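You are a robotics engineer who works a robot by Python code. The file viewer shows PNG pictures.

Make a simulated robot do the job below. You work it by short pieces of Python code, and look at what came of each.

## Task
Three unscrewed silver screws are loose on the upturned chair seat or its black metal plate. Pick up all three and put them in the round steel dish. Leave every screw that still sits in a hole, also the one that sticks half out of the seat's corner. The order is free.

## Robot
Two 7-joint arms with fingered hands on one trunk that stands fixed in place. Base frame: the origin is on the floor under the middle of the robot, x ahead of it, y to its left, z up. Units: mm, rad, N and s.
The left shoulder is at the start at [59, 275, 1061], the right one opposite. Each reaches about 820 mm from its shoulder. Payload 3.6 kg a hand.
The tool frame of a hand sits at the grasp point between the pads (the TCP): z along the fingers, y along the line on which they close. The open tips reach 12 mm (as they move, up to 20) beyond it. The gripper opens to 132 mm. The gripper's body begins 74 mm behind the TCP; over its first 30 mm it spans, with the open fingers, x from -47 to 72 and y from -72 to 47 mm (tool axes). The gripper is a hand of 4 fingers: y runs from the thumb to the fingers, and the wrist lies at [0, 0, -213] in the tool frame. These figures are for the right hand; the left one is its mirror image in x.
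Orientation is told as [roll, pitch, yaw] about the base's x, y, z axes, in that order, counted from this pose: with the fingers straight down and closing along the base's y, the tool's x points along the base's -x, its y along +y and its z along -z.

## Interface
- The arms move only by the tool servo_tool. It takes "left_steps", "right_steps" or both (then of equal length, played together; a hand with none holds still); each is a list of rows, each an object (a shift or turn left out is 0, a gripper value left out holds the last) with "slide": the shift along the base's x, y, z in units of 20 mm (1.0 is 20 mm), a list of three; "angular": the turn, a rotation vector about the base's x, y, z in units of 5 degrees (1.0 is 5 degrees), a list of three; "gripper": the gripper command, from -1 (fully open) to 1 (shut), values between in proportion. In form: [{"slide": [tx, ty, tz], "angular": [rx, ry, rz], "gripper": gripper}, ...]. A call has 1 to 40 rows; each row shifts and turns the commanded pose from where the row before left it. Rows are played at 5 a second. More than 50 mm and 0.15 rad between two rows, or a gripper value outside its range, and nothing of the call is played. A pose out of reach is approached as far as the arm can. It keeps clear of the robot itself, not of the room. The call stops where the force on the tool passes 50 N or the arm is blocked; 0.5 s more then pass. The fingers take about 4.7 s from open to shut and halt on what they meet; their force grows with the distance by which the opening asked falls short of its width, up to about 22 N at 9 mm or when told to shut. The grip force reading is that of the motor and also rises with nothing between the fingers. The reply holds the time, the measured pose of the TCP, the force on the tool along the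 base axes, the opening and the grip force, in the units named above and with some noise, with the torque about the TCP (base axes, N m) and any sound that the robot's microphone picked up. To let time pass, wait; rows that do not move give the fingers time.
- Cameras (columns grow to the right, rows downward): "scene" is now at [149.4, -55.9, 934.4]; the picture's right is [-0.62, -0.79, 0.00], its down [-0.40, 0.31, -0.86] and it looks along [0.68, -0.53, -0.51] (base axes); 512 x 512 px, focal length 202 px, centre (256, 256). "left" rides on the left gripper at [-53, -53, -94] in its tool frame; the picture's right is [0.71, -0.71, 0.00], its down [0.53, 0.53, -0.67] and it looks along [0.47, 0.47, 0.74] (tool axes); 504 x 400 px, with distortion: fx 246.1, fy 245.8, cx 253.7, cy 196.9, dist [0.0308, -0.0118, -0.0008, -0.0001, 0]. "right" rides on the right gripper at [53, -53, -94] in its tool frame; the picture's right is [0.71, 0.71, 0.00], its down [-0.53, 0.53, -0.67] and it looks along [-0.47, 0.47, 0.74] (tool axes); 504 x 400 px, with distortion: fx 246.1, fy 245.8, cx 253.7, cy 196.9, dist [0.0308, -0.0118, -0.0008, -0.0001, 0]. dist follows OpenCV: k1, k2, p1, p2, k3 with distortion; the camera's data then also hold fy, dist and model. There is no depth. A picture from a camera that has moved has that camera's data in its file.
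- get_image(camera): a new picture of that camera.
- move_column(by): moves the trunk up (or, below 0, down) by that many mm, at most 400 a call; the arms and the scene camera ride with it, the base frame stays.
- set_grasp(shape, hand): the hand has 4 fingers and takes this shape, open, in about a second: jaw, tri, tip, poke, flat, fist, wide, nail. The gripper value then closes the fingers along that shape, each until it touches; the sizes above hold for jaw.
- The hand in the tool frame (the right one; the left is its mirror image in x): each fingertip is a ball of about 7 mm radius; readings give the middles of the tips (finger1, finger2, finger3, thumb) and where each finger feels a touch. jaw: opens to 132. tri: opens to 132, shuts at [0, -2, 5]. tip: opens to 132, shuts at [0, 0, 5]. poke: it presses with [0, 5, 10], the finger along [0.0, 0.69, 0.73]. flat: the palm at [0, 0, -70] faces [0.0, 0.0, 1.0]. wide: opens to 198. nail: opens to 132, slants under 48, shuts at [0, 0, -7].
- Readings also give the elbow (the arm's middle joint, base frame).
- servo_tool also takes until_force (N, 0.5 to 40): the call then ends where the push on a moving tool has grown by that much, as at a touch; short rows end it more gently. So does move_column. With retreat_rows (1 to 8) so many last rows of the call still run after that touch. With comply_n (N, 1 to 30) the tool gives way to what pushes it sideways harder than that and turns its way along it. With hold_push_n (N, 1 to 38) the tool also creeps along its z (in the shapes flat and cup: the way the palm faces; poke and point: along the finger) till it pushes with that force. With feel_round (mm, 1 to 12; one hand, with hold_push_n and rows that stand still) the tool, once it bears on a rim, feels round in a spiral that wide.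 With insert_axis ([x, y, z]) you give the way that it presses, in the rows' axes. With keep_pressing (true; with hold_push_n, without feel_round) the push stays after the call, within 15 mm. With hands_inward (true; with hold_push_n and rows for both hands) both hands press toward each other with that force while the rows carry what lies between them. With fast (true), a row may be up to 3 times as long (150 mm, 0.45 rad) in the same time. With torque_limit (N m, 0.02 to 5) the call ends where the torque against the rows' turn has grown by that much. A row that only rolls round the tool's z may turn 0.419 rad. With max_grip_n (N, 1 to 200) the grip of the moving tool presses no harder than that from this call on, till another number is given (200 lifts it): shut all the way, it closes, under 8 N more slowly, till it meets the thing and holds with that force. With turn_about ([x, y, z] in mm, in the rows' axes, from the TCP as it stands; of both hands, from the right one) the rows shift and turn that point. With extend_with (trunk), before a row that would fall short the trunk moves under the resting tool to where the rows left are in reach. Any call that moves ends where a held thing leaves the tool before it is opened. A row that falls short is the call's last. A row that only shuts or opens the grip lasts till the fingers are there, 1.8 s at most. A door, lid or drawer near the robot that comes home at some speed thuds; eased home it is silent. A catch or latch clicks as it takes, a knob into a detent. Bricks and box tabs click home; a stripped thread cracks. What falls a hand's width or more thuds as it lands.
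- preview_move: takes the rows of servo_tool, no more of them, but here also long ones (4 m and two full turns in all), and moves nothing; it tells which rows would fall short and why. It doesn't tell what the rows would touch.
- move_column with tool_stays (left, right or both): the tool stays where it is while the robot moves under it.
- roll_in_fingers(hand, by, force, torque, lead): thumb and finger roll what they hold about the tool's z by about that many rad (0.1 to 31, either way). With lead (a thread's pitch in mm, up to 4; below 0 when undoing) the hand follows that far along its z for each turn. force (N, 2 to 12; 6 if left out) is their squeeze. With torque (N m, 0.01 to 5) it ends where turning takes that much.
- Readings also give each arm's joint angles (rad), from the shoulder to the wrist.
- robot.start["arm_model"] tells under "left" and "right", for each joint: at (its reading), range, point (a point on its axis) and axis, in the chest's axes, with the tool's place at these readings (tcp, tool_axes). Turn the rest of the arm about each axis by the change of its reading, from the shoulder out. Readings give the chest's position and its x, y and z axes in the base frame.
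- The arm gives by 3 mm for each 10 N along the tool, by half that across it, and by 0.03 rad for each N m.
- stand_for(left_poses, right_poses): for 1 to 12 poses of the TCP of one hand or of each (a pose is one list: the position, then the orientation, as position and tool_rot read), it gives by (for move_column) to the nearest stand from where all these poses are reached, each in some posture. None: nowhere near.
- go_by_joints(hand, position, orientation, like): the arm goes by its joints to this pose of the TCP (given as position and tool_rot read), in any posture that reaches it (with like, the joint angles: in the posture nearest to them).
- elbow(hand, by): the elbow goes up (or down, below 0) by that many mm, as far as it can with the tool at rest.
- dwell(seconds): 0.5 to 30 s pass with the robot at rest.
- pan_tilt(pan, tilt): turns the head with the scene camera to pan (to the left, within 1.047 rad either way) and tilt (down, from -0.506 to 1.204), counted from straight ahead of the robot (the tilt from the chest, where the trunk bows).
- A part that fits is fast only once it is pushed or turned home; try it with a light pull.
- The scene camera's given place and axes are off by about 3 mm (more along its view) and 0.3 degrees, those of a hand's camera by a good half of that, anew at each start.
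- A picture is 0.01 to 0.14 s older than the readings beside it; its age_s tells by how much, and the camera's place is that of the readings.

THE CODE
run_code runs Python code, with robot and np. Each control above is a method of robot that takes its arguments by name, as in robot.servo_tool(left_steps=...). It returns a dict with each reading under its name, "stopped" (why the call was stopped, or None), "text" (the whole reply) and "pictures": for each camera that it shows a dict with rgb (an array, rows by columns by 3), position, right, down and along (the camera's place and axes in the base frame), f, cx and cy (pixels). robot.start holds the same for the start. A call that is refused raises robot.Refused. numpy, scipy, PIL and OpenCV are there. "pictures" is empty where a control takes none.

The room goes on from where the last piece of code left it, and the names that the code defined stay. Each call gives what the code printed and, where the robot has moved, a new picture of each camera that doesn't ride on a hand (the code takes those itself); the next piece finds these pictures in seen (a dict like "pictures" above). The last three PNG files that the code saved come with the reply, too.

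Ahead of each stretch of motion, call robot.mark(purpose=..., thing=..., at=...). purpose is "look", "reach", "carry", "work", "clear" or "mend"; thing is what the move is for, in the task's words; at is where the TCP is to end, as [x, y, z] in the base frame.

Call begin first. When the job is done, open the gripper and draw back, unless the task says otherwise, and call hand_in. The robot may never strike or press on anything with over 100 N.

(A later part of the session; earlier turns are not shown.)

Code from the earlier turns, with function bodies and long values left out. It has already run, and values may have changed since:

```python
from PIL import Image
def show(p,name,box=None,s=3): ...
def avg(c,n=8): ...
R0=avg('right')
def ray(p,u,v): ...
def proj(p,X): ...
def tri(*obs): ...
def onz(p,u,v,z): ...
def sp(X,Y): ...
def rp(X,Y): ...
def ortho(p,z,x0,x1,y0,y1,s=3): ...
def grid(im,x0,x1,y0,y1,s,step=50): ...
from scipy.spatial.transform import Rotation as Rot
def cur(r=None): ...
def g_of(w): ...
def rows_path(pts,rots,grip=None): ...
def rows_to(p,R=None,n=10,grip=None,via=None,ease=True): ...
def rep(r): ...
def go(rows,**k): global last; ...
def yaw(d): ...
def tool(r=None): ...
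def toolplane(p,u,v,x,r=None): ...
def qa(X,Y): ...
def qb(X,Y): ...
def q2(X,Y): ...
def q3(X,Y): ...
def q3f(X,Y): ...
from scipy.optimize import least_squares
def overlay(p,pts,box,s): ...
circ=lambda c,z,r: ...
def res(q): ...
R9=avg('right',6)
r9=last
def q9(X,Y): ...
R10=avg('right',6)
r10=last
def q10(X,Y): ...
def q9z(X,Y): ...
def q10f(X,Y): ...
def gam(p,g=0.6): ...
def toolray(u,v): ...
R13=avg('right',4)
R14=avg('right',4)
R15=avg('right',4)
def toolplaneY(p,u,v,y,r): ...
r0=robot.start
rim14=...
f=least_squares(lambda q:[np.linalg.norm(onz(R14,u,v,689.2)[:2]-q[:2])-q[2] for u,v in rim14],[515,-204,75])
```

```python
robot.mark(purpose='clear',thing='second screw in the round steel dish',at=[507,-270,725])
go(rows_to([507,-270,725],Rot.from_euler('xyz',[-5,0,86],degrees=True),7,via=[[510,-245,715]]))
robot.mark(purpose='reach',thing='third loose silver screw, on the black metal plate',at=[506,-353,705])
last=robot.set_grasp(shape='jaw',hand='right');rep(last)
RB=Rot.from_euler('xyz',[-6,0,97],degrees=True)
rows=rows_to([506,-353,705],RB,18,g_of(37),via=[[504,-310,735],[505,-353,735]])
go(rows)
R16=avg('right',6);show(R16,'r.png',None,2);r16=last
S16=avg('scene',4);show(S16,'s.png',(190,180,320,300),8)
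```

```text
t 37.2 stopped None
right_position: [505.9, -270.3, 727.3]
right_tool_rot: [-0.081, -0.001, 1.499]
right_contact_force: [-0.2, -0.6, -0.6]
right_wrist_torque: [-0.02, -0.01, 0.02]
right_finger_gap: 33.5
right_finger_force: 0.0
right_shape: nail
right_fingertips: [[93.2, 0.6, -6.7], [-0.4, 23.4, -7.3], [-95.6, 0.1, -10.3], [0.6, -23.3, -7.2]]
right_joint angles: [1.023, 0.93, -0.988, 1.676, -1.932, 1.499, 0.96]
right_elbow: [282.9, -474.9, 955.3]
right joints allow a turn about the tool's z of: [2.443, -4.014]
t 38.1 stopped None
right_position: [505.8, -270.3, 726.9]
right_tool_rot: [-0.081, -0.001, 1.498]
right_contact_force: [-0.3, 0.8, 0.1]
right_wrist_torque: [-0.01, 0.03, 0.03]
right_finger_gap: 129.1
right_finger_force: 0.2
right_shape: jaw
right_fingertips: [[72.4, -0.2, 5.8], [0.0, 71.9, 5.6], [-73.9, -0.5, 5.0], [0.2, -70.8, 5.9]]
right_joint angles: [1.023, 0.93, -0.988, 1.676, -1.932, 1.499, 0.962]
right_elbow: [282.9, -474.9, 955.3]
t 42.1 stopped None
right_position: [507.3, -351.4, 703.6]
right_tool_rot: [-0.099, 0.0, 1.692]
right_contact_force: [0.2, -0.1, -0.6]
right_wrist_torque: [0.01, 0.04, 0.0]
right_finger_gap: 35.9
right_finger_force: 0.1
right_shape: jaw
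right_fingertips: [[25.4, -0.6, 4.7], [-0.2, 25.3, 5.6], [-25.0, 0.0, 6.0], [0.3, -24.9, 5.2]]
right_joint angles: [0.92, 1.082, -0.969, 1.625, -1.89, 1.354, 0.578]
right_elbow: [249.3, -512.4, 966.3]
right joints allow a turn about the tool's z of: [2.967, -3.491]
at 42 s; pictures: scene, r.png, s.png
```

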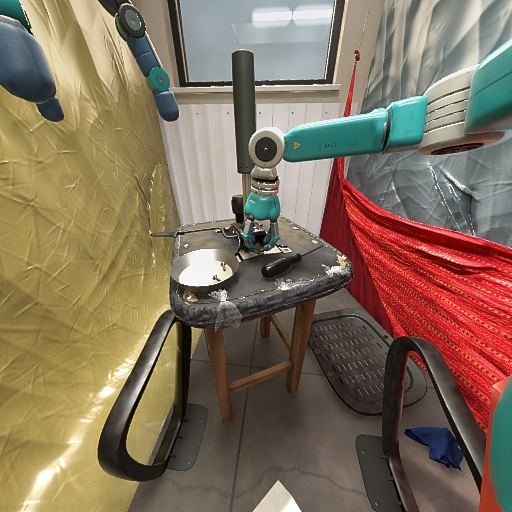

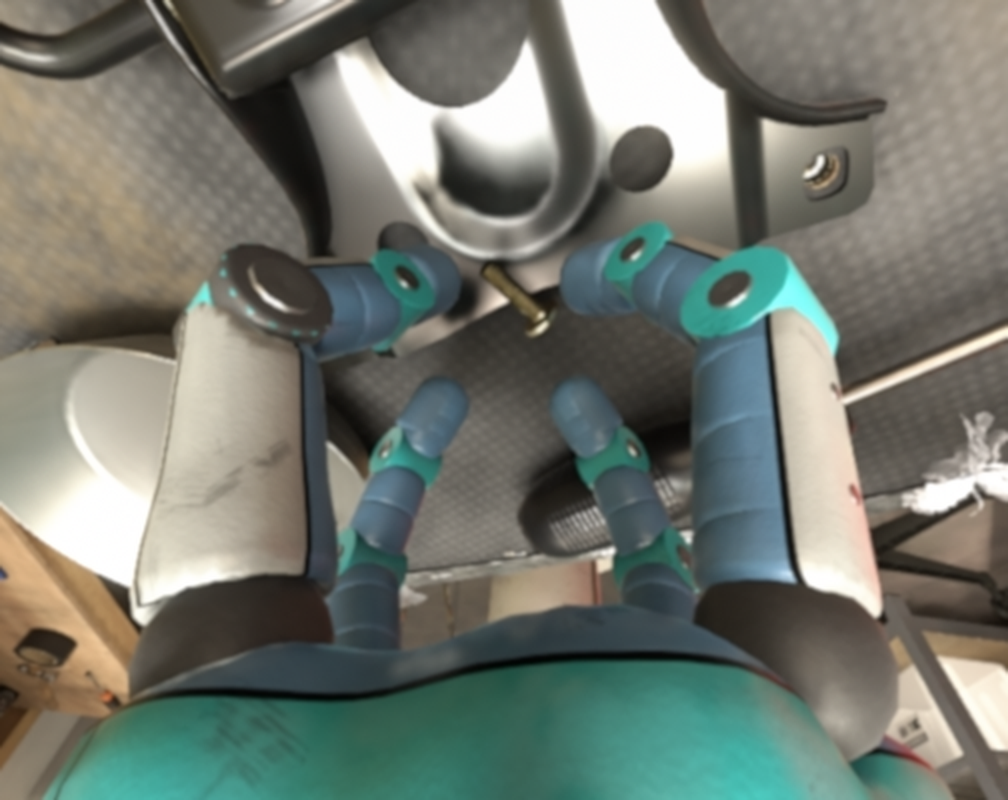

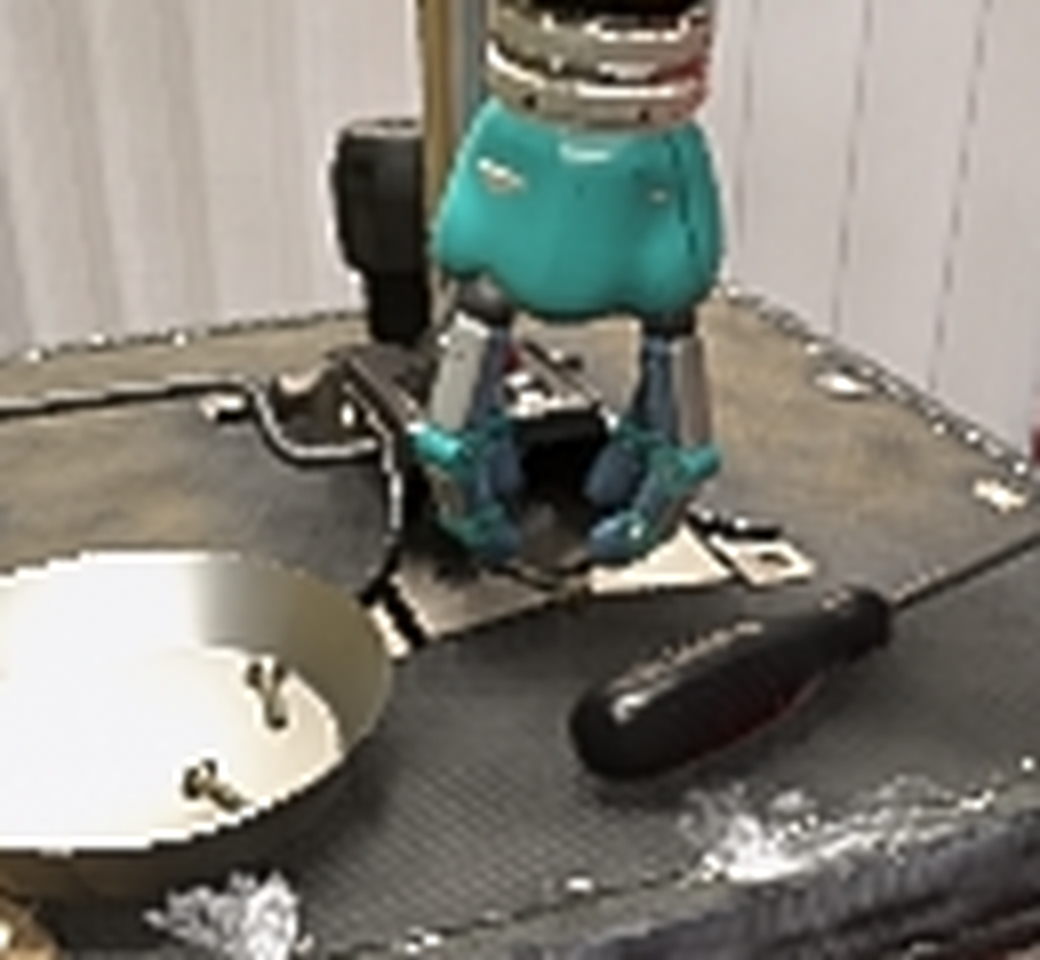

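```python
def q16(X,Y): return (R16,X/2-.25,Y/2-.25)
Bt,e=tri(q16(487,268),q10f(505,254),qb(303,525));print(Bt,e,onz(*q16(487,268),670.5))
Bh,e=tri(q16(541,320),q10(895,160),qb(368,295));print(Bh,e,onz(*q16(541,320),667))
a=onz(*q16(487,268),670.5);b=onz(*q16(541,320),667)
u=(a-b)/np.linalg.norm(a-b);mid=(a+b-2.5*u)/2;print(mid,np.degrees(np.arctan2(u[1],u[0])))
assert np.linalg.norm(mid[:2]-[506,-352.5])<3
tgt=np.array([mid[0]-0.8,mid[1]-0.3,675.5])
robot.mark(purpose='reach',thing='third loose silver screw, on the black metal plate',at=tgt.round().tolist())
go(rows_to(tgt,RB,9,via=[tgt+[0,0,14],tgt+[0,0,5]]),until_force=1.8)
R17=avg('right',6);r17=last
P,M=tool()
overlay(gam(R17),[P+M@np.array([0,y,8]) for y in np.arange(-12,13,3)],(170,100,340,250),6).save('r.png')
```

```text
[ 519.2 -351.3  670.2] [1.8, 0.8, 1.9] [ 520.45327323 -352.92846012  670.5       ]
[ 496.3 -354.   668.1] [1.1, 1.0, 1.6] [ 496.7807558  -354.44590982  667.        ]
[ 507.38293564 -353.76629158  668.56754048] 3.6677413873444653
t 44.3 stopped stopped in row 8 (right hand): the force on the tool changed by as much as was asked; the commanded pose now lies on the row's line, as far along as the tool got
right_position: [505.0, -355.7, 679.3]
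right_tool_rot: [-0.11, 0.004, 1.7]
right_contact_force: [-0.3, 0.0, 1.1]
right_wrist_torque: [-0.05, 0.0, 0.01]
right_finger_gap: 35.9
right_finger_force: 0.1
right_shape: jaw
right_fingertips: [[25.4, -0.6, 4.7], [-0.2, 25.3, 5.6], [-25.0, 0.0, 6.0], [0.3, -24.9, 5.2]]
right_joint angles: [0.883, 1.066, -0.983, 1.602, -1.925, 1.302, 0.56]
right_elbow: [242.0, -512.4, 952.3]
right joints allow a turn about the tool's z of: [2.967, -3.491]
stopped in row 8 (right hand): the force on the tool changed by as much as was asked; the commanded pose now lies on the row's line, as far along as the tool got
at 44 s; pictures: scene, r.png
```

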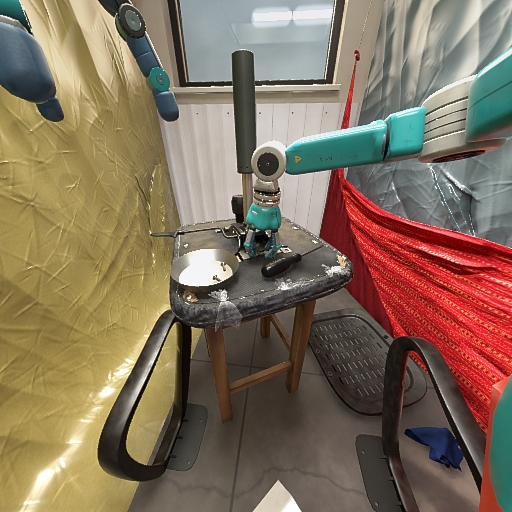

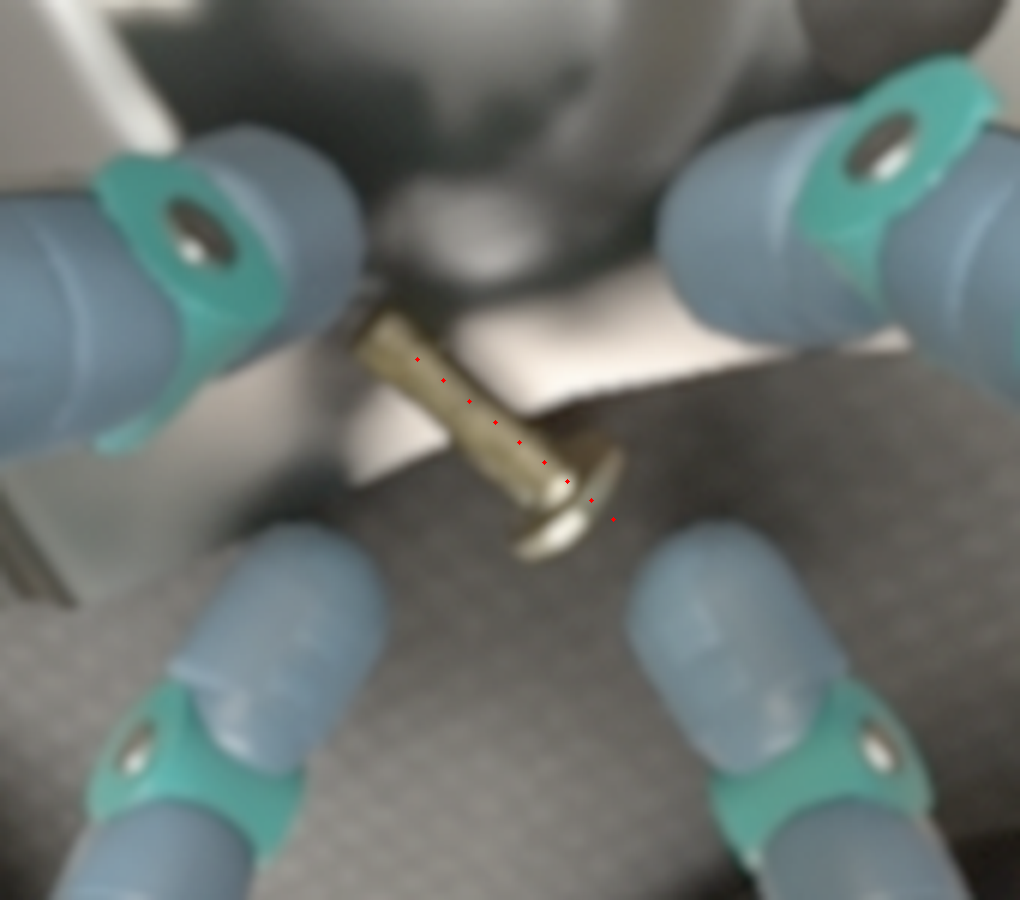

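```python
def q17(X,Y): return (R17,170+X/6-.5,100+Y/6-.5)
for n,px,zs in [('tip',(375,328),(670,671)),('head',(565,497),(666.7,668))]:
    for z in zs: X=onz(*q17(*px),z);print(n,X.round(1),(M.T@(X-P)).round(1))
for t in last['right_fingertips']: print((proj(R17,P+M@np.array(t))-[170,100]+.5)*6,(P+M@np.array(t)).round(1))
```

```text
tip [ 521.  -351.8  670. ] [ -1.8 -15.3  11. ]
tip [ 521.4 -352.3  671. ] [ -1.3 -15.6  10.1]
head [ 496.7 -353.5  666.7] [-3.3  9.3 11.6]
head [ 497.4 -354.1  668. ] [-2.6  8.5 10.4]
[753.21730261 272.7306871 ] [ 509.4 -380.8  674.8]
[709.85342853 614.8587211 ] [ 480.7 -358.7  671. ]
[328.54898486 608.84332852] [ 502.4 -330.8  673.2]
[293.89838694 275.69511164] [ 530.1 -352.7  676.9]
at 44 s; pictures: none, as the robot has not moved
```

```python
d=M@np.array([-1.8,-1.6,0]);d[2]=0
rv=np.array([np.cos(1.7),np.sin(1.7),0])*1.5/5
robot.mark(purpose='reach',thing='third loose silver screw, on the black metal plate',at=(P+d).round().tolist())
go([{'slide':(d/20).tolist(),'angular':rv.tolist()},{}],hold_push_n=1.5)
R18=avg('right',6);P,M=tool()
overlay(gam(R18),[P+M@np.array([0,y,10]) for y in np.arange(-12,13,3)],(170,100,340,250),6).save('r.png')
```

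```text
t 44.9 stopped None
right_position: [508.4, -353.2, 679.5]
right_tool_rot: [-0.085, 0.003, 1.697]
right_contact_force: [0.8, -1.3, 1.7]
right_wrist_torque: [-0.06, 0.0, -0.02]
right_finger_gap: 35.9
right_finger_force: 0.2
right_shape: jaw
right_fingertips: [[25.9, -0.5, 4.9], [-0.2, 25.3, 5.6], [-25.0, 0.0, 6.0], [0.3, -24.9, 5.2]]
right_touch: [[24.9, 3.6, 12.5], -, -, -]
right_joint angles: [0.901, 1.047, -0.988, 1.569, -1.908, 1.326, 0.546]
right_elbow: [247.8, -504.3, 949.3]
right joints allow a turn about the tool's z of: [2.967, -3.491]
at 45 s; pictures: scene, r.png
```

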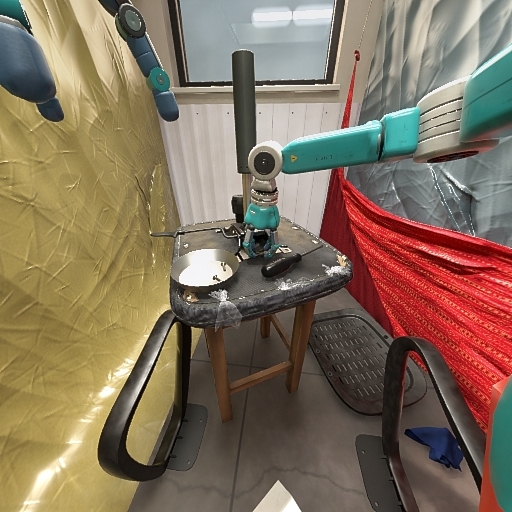

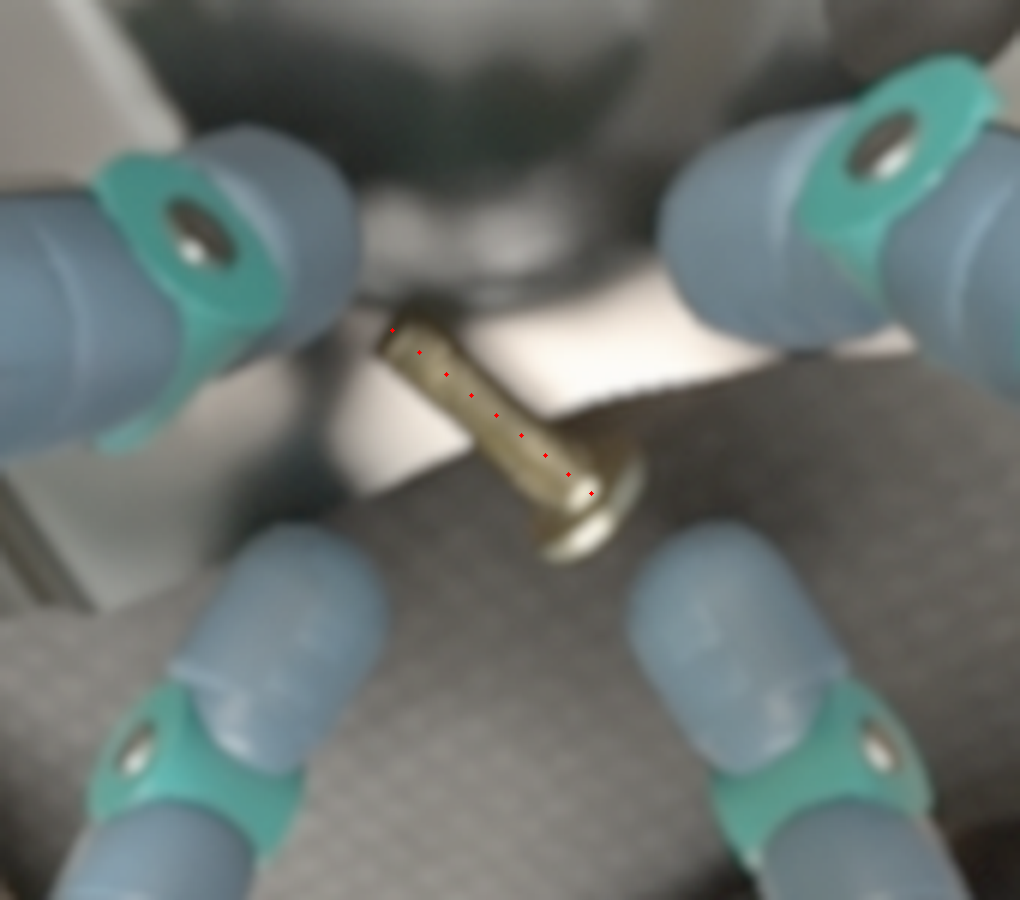

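```python
go([{'gripper':1}]*3,hold_push_n=1.5,max_grip_n=5)
R19=avg('right',6);P,M=tool()
overlay(gam(R19),[],(170,100,340,250),6).save('r.png')
```

```text
t 47.4 stopped None
right_position: [506.2, -353.4, 681.2]
right_tool_rot: [-0.085, 0.0, 1.699]
right_contact_force: [-0.5, 1.0, 2.1]
right_mean force: [-0.69, 0.65, 2.57]
right_wrist_torque: [-0.01, 0.0, 0.04]
right_finger_gap: 12.5
right_finger_force: 4.9
right_shape: jaw
right_fingertips: [[5.3, -0.2, 5.3], [0.4, 14.6, 4.5], [-3.1, 0.6, 3.6], [0.2, -13.0, 4.0]]
right_touch: [[2.5, 3.2, 11.2], [2.1, 11.0, 6.3], [-1.0, -2.0, 10.7], [2.0, -13.2, 10.9]]
right_joint angles: [0.901, 1.051, -0.986, 1.574, -1.906, 1.326, 0.546]
right_elbow: [248.2, -506.6, 951.9]
right joints allow a turn about the tool's z of: [2.967, -3.491]
at 47 s; pictures: scene, r.png
```

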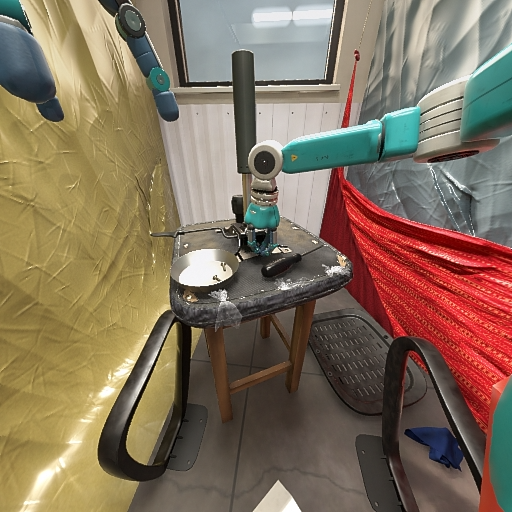

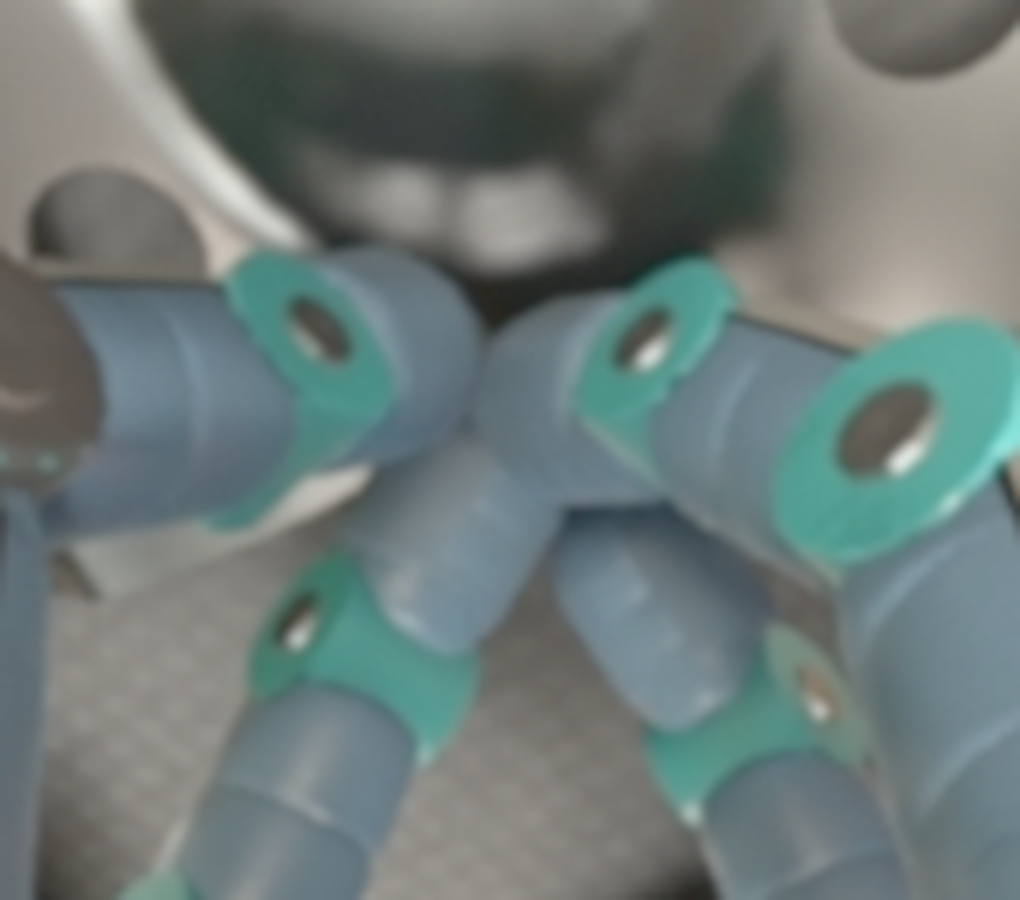

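```python
robot.mark(purpose='carry',thing='third loose silver screw',at=[506,-353,711])
go([{'slide':[0,0,s/20]} for s in (2,4,8,8,8)])
R20=avg('right',4);show(R20,'r.png',None,2)
S20=avg('scene',6);show(S20,'s.png',(220,210,300,280),12)
```

```text
t 48.2 stopped stopped in row 4 (right hand): the held thing left the tool; the commanded pose is now the measured one
right_position: [506.2, -353.2, 694.3]
right_tool_rot: [-0.085, 0.002, 1.699]
right_contact_force: [0.1, 0.0, -0.2]
right_wrist_torque: [-0.01, -0.01, 0.0]
right_finger_gap: 11.8
right_finger_force: 0.0
right_shape: jaw
right_fingertips: [[6.8, -0.1, 4.9], [0.3, 12.6, 4.2], [-4.2, 0.3, 5.0], [0.2, -13.0, 4.0]]
right_joint angles: [0.915, 1.068, -0.977, 1.595, -1.892, 1.349, 0.553]
right_elbow: [249.2, -509.6, 959.9]
right joints allow a turn about the tool's z of: [2.967, -3.491]
stopped in row 4 (right hand): the held thing left the tool; the commanded pose is now the measured one
at 48 s; pictures: scene, r.png, s.png
```

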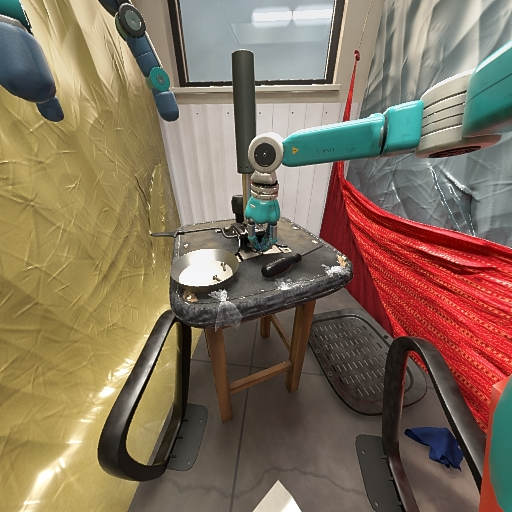

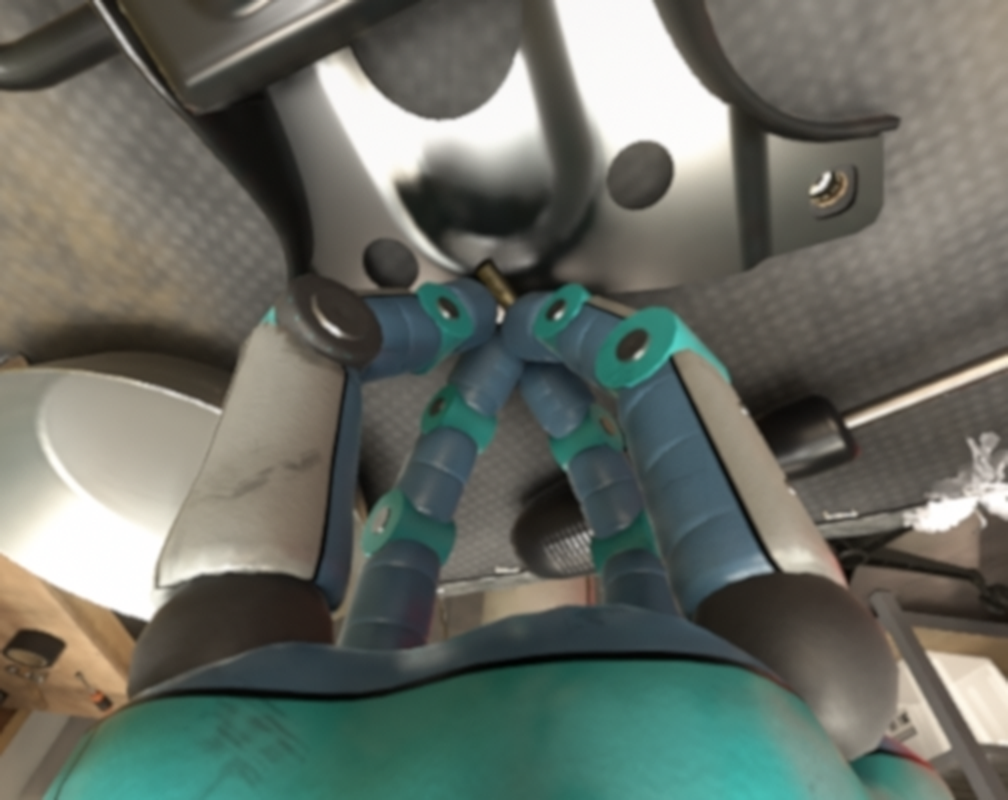

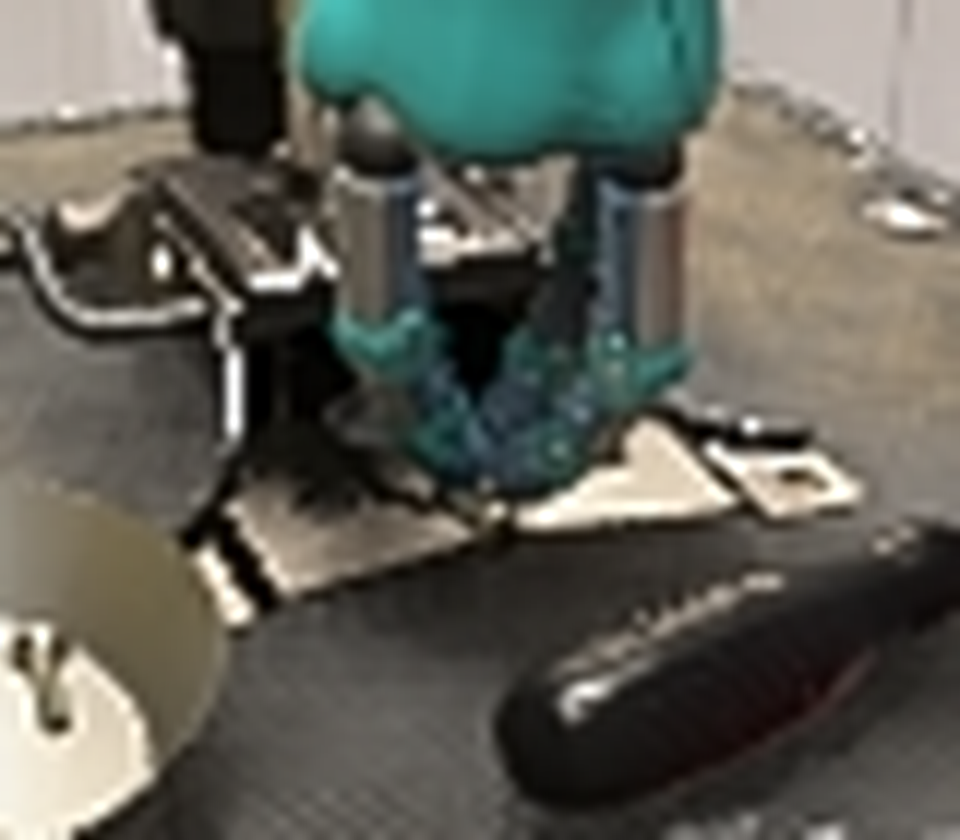

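```python
robot.mark(purpose='mend',thing='third loose silver screw, on the black metal plate',at=[505,-352,725])
go(rows_to([505,-352,725],Rot.from_euler('xyz',[-4,0,94],degrees=True),5))
last=robot.set_grasp(shape='nail',hand='right');rep(last)
R21=avg('right',6);show(R21,'r.png',None,2);r21=last
B=(460,560,-410,-300)
Image.fromarray(np.hstack([grid(ortho(gam(p),668.5,*B,6),*B,6,10) for p in (R16,R21)])).save('o1.png')
```

```text
t 49.9 stopped None
right_position: [505.9, -352.4, 725.5]
right_tool_rot: [-0.073, 0.003, 1.642]
right_contact_force: [-0.2, 0.1, 1.0]
right_wrist_torque: [-0.03, -0.02, 0.0]
right_finger_gap: 0.0
right_finger_force: 3.1
right_shape: jaw
right_fingertips: [[5.1, -0.4, 6.1], [0.0, 8.9, 6.1], [-5.1, -0.5, 6.5], [0.4, -7.8, 6.2]]
right_joint angles: [0.953, 1.098, -0.949, 1.637, -1.847, 1.421, 0.625]
right_elbow: [249.4, -511.6, 971.2]
right joints allow a turn about the tool's z of: [2.443, -3.665]
t 50.8 stopped None
right_position: [505.9, -352.2, 725.3]
right_tool_rot: [-0.073, 0.001, 1.643]
right_contact_force: [-0.7, 0.2, -0.5]
right_wrist_torque: [0.02, -0.02, 0.03]
right_finger_gap: 132.1
right_finger_force: 0.0
right_shape: nail
right_fingertips: [[91.5, -0.3, -4.0], [0.2, 69.1, 7.2], [-92.7, 0.2, -5.5], [-0.3, -70.5, 7.2]]
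right_joint angles: [0.953, 1.098, -0.949, 1.637, -1.847, 1.421, 0.625]
right_elbow: [249.4, -511.6, 971.2]
at 51 s; pictures: scene, r.png, o1.png
```

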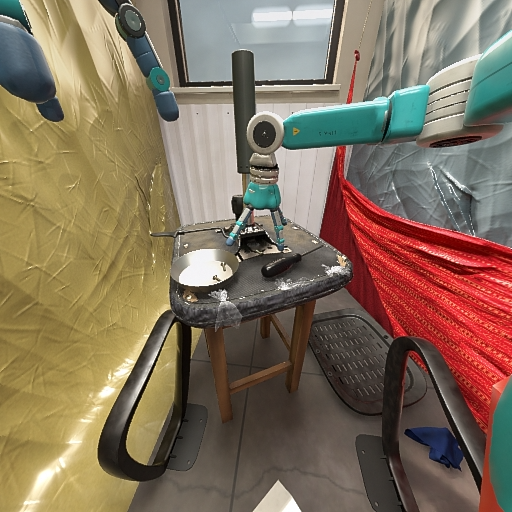

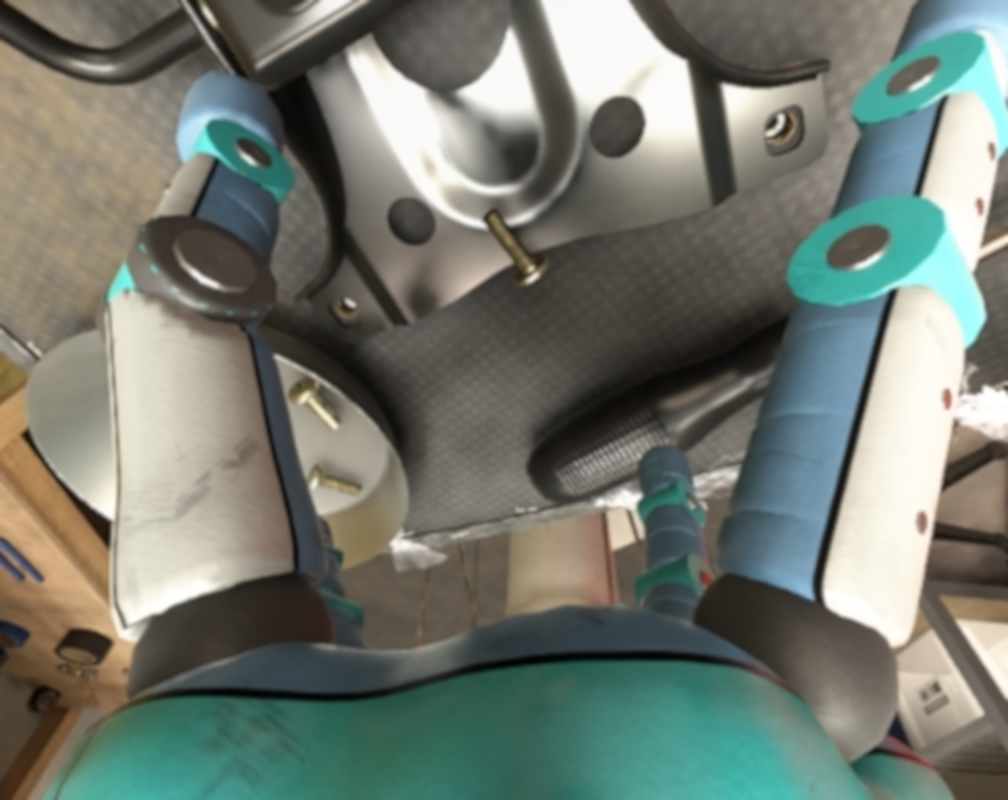

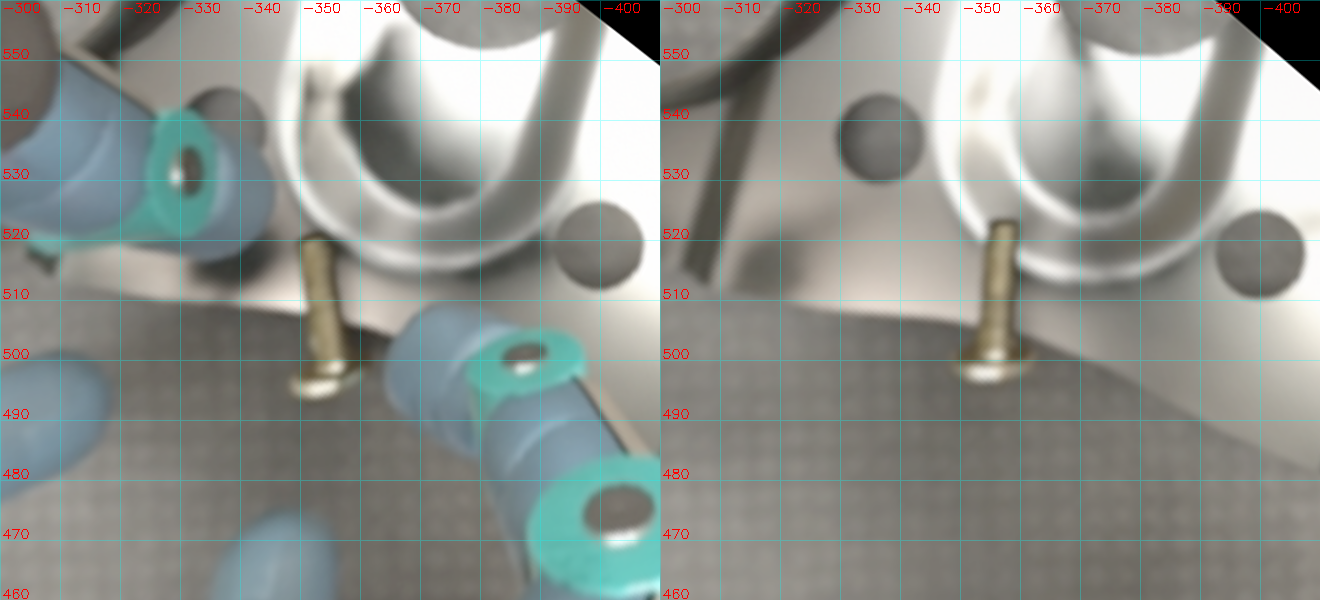

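```python
def q21(X,Y): return (R21,X/2-.25,Y/2-.25)
for n,(u,v) in dict(th_pip=(210,259),outer=(135,255),outer2=(150,285),low=(185,218),low2=(150,225),th_dip=(357,244)).items():
    print(n,toolplane(R10,u/2-.25,v/2-.25,9,r10))
print('box top corner',tri(q21(252,62),q16(222,72),q9(197,75),rp(420,875)))
for px in [(270,88),(330,50),(400,5)]:
    print([onz(*q21(*px),z).round(1) for z in (692,697,702)])
for px in [(240,97),(330,55),(420,3)]:
    print([onz(*q16(*px),z).round(1) for z in (692,697,702)])
print([onz(*q2(x,y),702).round(1) for x,y in [(531,484),(560,492),(585,500)]])
print('tip',onz(*q21(490,212),669.2),'head',onz(*q21(532,272),669.2))
rim=[(x/2-.25,y/2-.25) for x,y in [(27,405),(45,355),(100,329),(280,357),(345,392),(395,450),(409,500),(395,540)]]
print([ (onz(R21,u,v,689.2)[:2].round(1),round(np.linalg.norm(onz(R21,u,v,689.2)[:2]-[515.3,-205]),1)) for u,v in rim])
```

```text
th_pip [  9.  -57.8 -39.7]
outer [  9.  -62.8 -46. ]
outer2 [  9.  -60.  -48.7]
low [  9.  -62.6 -35.8]
low2 [  9.  -64.1 -40.5]
th_dip [  9.  -44.1 -14.4]
box top corner (array([ 585.6, -345.6,  694.7]), [1.1, 0.4, 1.4, 0.0])
[array([ 580.8, -344.5,  692. ]), array([ 579.8, -346.7,  697. ]), array([ 578.8, -348.9,  702. ])]
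[array([ 576.1, -361. ,  692. ]), array([ 575.3, -362.6,  697. ]), array([ 574.4, -364.2,  702. ])]
[array([ 571.1, -378.6,  692. ]), array([ 570.5, -379.5,  697. ]), array([ 569.8, -380.4,  702. ])]
[array([ 581.6, -343.7,  692. ]), array([ 580.4, -346.3,  697. ]), array([ 579.2, -348.9,  702. ])]
[array([ 575.1, -363.3,  692. ]), array([ 574.2, -364.9,  697. ]), array([ 573.3, -366.6,  702. ])]
[array([ 570.2, -381.7,  692. ]), array([ 569.6, -382.5,  697. ]), array([ 568.9, -383.3,  702. ])]
[array([ 557.8, -412.8,  702. ]), array([ 561.6, -398. ,  702. ]), array([ 565.8, -384.6,  702. ])]
tip [ 523.28545183 -358.10170735  669.2       ] head [ 499.76626707 -355.65772374  669.2       ]
[(array([ 584.4, -182.7]), np.float64(72.6)), (array([ 588.3, -213.8]), np.float64(73.6)), (array([ 580.4, -240.1]), np.float64(74.0)), (array([ 536.7, -277. ]), np.float64(75.1)), (array([ 513.5, -282. ]), np.float64(77.0)), (array([ 483.1, -273.8]), np.float64(76.0)), (array([ 459.1, -255.3]), np.float64(75.4)), (array([ 443.5, -228.2]), np.float64(75.5))]
at 51 s; pictures: none, as the robot has not moved
```

```python
RB=Rot.from_euler('x',3,degrees=True)*Rot.from_euler('xyz',[-4,0,88],degrees=True)
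robot.mark(purpose='mend',thing='third loose silver screw, on the black metal plate',at=[510,-357,672])
go(rows_to([510,-356.6,673],RB,22,g_of(36),via=[[505,-354,715],[509,-356.6,700]]),until_force=3)
R22=avg('right',6);P,M=tool();r22=last
show(gam(R22,.8),'r2.png',None,2)
overlay(gam(R22),[[523.3,-358.1,669.2],[499.8,-355.7,669.2]],(170,100,340,250),6).save('r.png')
S22=avg('scene',4);show(S22,'s.png',(190,200,320,300),8)
```

```text
t 55.7 stopped None
right_position: [511.2, -356.4, 672.1]
right_tool_rot: [-0.066, -0.052, 1.534]
right_contact_force: [-0.1, 0.0, -0.4]
right_wrist_torque: [-0.01, 0.0, 0.0]
right_finger_gap: 36.0
right_finger_force: 0.1
right_shape: nail
right_fingertips: [[94.4, 0.5, -7.2], [-0.7, 25.8, -7.2], [-96.9, -0.2, -9.5], [0.2, -24.7, -6.9]]
right_joint angles: [0.88, 1.033, -0.96, 1.515, -1.873, 1.311, 0.649]
right_elbow: [250.6, -509.9, 945.3]
right joints allow a turn about the tool's z of: [2.443, -3.665]
at 56 s; pictures: scene, r2.png, r.png, s.png
```

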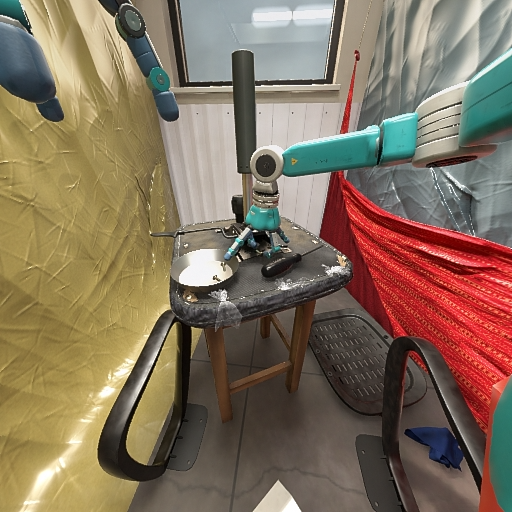

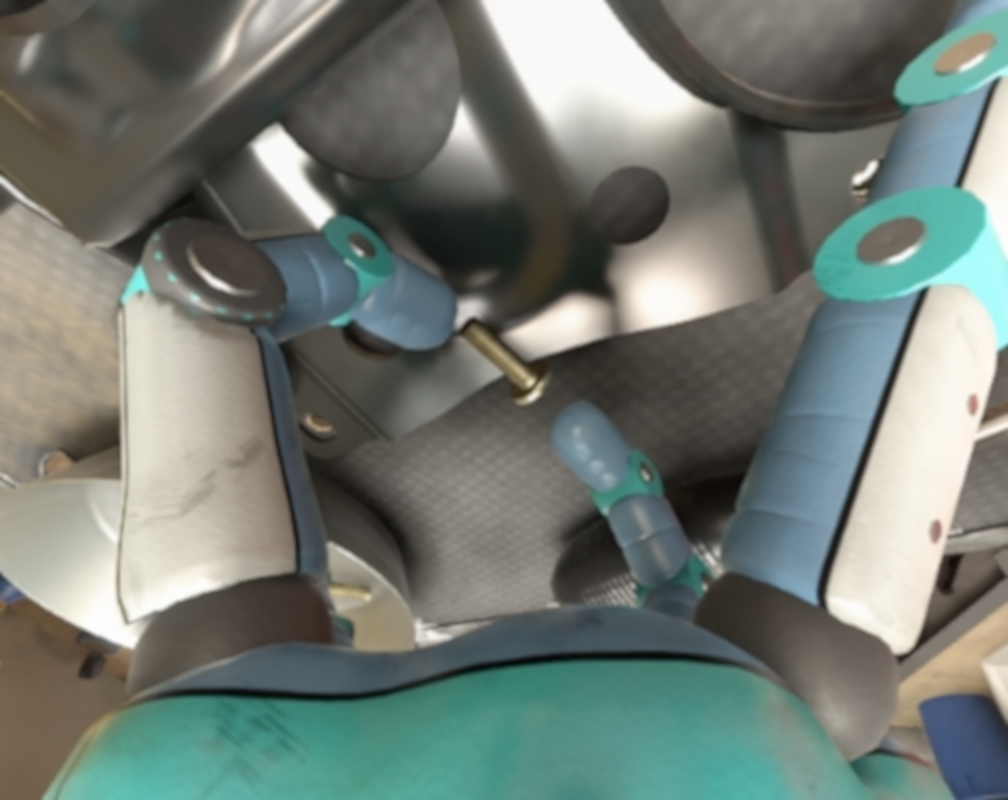

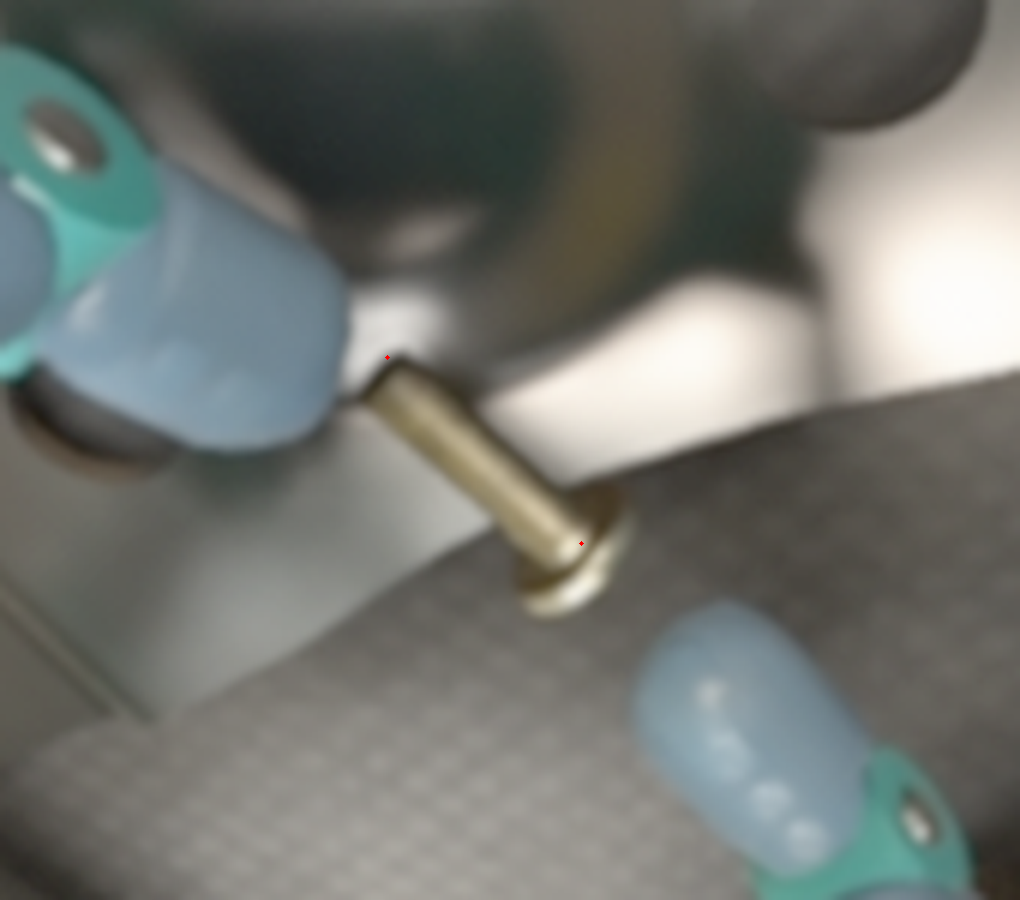

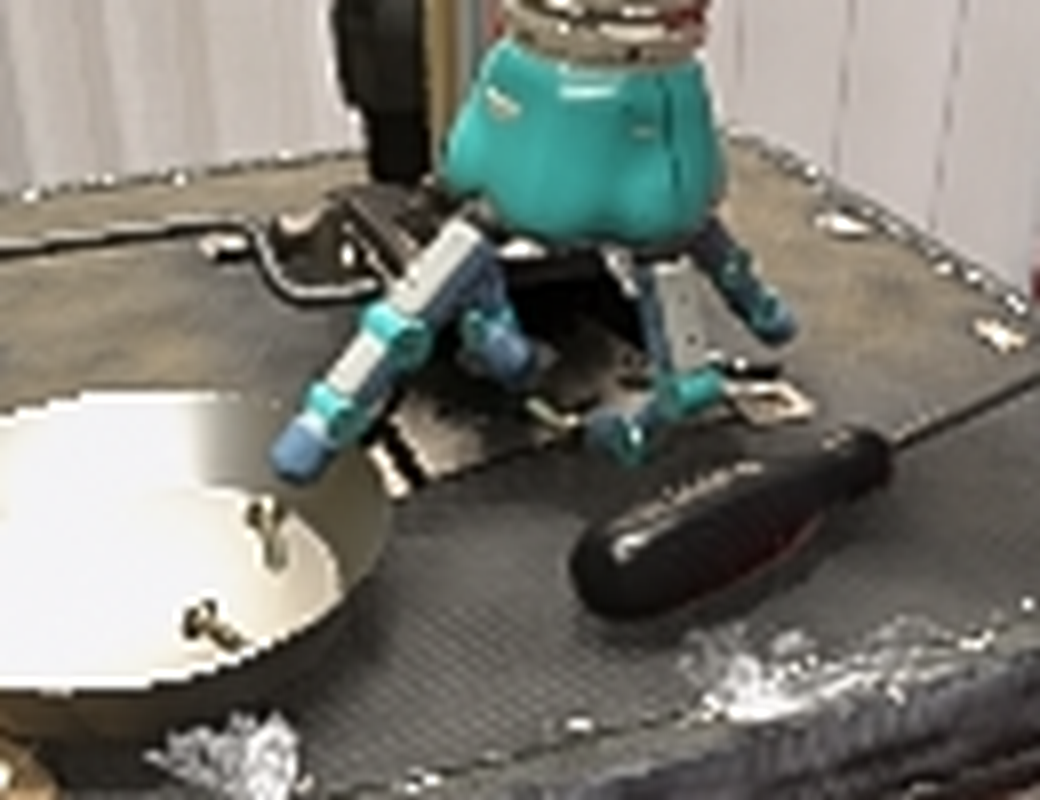

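```python
def q22(X,Y): return (R22,170+X/6-.5,100+Y/6-.5)
a=onz(*q22(380,378),669.5);b=onz(*q22(575,550),669.2);u=(a-b)/np.linalg.norm(a-b);mid=(a+b-2.5*u)/2;print(a,b,mid)
tgt=np.array([mid[0]+0.3,mid[1]+0.2,665.0])
robot.mark(purpose='mend',thing='third loose silver screw, on the black metal plate',at=tgt.round().tolist())
go(rows_to(tgt,None,4,ease=False),until_force=2.0)
R23=avg('right',6);P,M=tool()
overlay(gam(R23),[P+M@np.array([0,y,-4.5]) for y in np.arange(-12,13,3)],(170,100,340,250),6).save('r.png')
```

```text
[ 522.60285404 -356.39131633  669.5       ] [ 499.68185408 -354.78456497  669.2       ] [ 509.89552027 -355.50053819  669.3336809 ]
t 57.3 stopped stopped in row 4 (right hand): the force on the tool changed by as much as was asked; the commanded pose now lies on the row's line, as far along as the tool got
right_position: [510.7, -355.1, 665.8]
right_tool_rot: [-0.067, -0.057, 1.536]
right_contact_force: [0.8, 1.1, 2.3]
right_wrist_torque: [0.13, -0.01, -0.03]
right_finger_gap: 36.0
right_finger_force: 0.2
right_shape: nail
right_fingertips: [[94.4, 0.5, -7.2], [-0.7, 25.8, -7.2], [-97.8, -0.3, -10.7], [0.2, -24.7, -6.9]]
right_touch: [-, -, [-80.7, 1.0, -19.4], -]
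right_joint angles: [0.873, 1.023, -0.963, 1.504, -1.878, 1.3, 0.646]
right_elbow: [250.0, -504.5, 941.9]
right joints allow a turn about the tool's z of: [2.443, -3.665]
stopped in row 4 (right hand): the force on the tool changed by as much as was asked; the commanded pose now lies on the row's line, as far along as the tool got
at 57 s; pictures: scene, r.png
```

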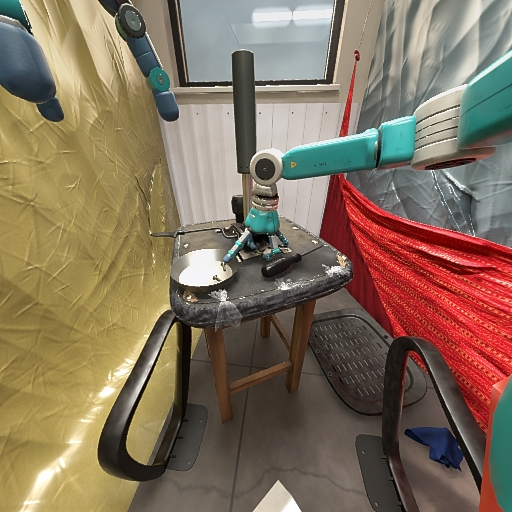

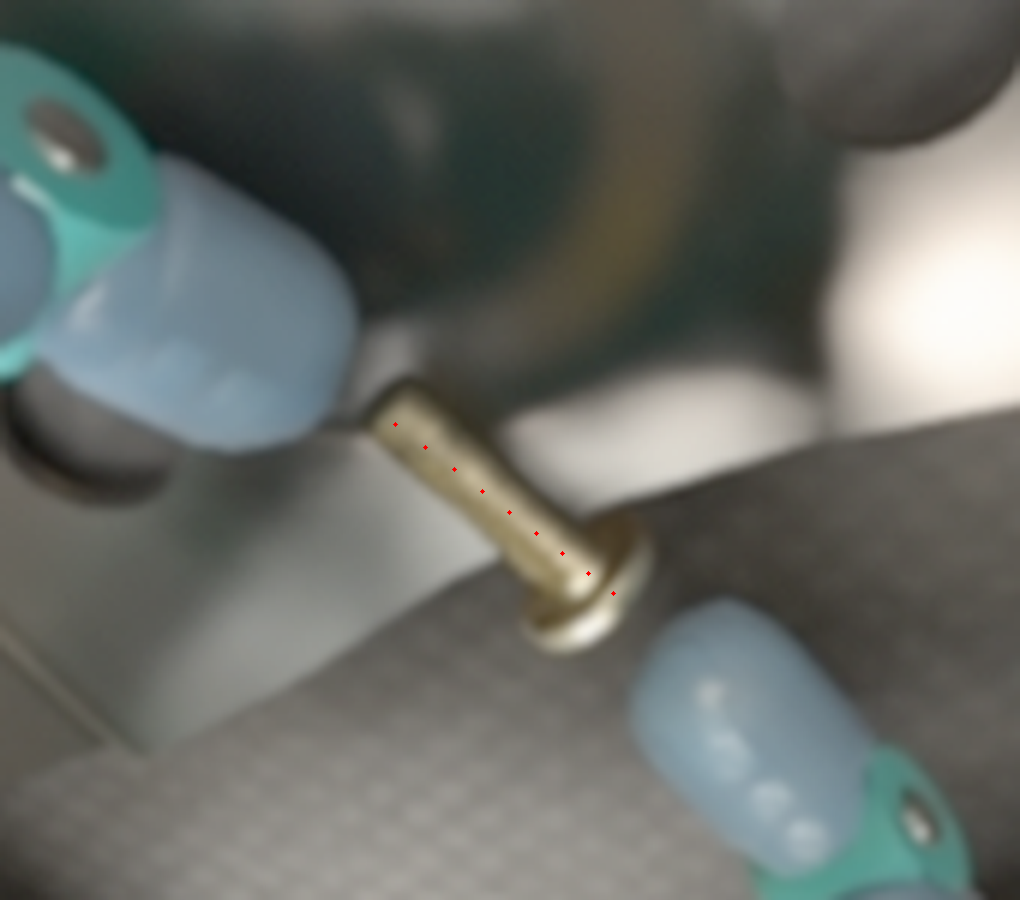

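```python
go([{'gripper':1}]*2,max_grip_n=3)
R24=avg('right',6);P,M=tool()
overlay(gam(R24),[],(170,100,340,250),6).save('r.png')
S24=avg('scene',4);show(S24,'s.png',(160,200,320,300),6)
```

```text
t 58.8 stopped None
right_position: [510.8, -355.6, 666.2]
right_tool_rot: [-0.065, -0.054, 1.535]
right_contact_force: [0.6, 0.5, 2.7]
right_mean force: [-0.1, 0.94, 1.94]
right_wrist_torque: [0.1, 0.0, 0.0]
right_finger_gap: 20.9
right_finger_force: 2.7
right_shape: nail
right_fingertips: [[91.3, 0.2, -5.4], [0.3, 17.3, -5.2], [-94.5, 1.0, -8.1], [0.0, -17.8, -7.4]]
right_touch: [-, [0.1, 12.5, -5.7], [-79.7, 0.0, -18.9], [0.4, -12.8, -3.6]]
right_joint angles: [0.874, 1.023, -0.963, 1.506, -1.878, 1.3, 0.646]
right_elbow: [250.0, -504.5, 941.9]
right joints allow a turn about the tool's z of: [2.443, -3.665]
at 59 s; pictures: scene, r.png, s.png
```

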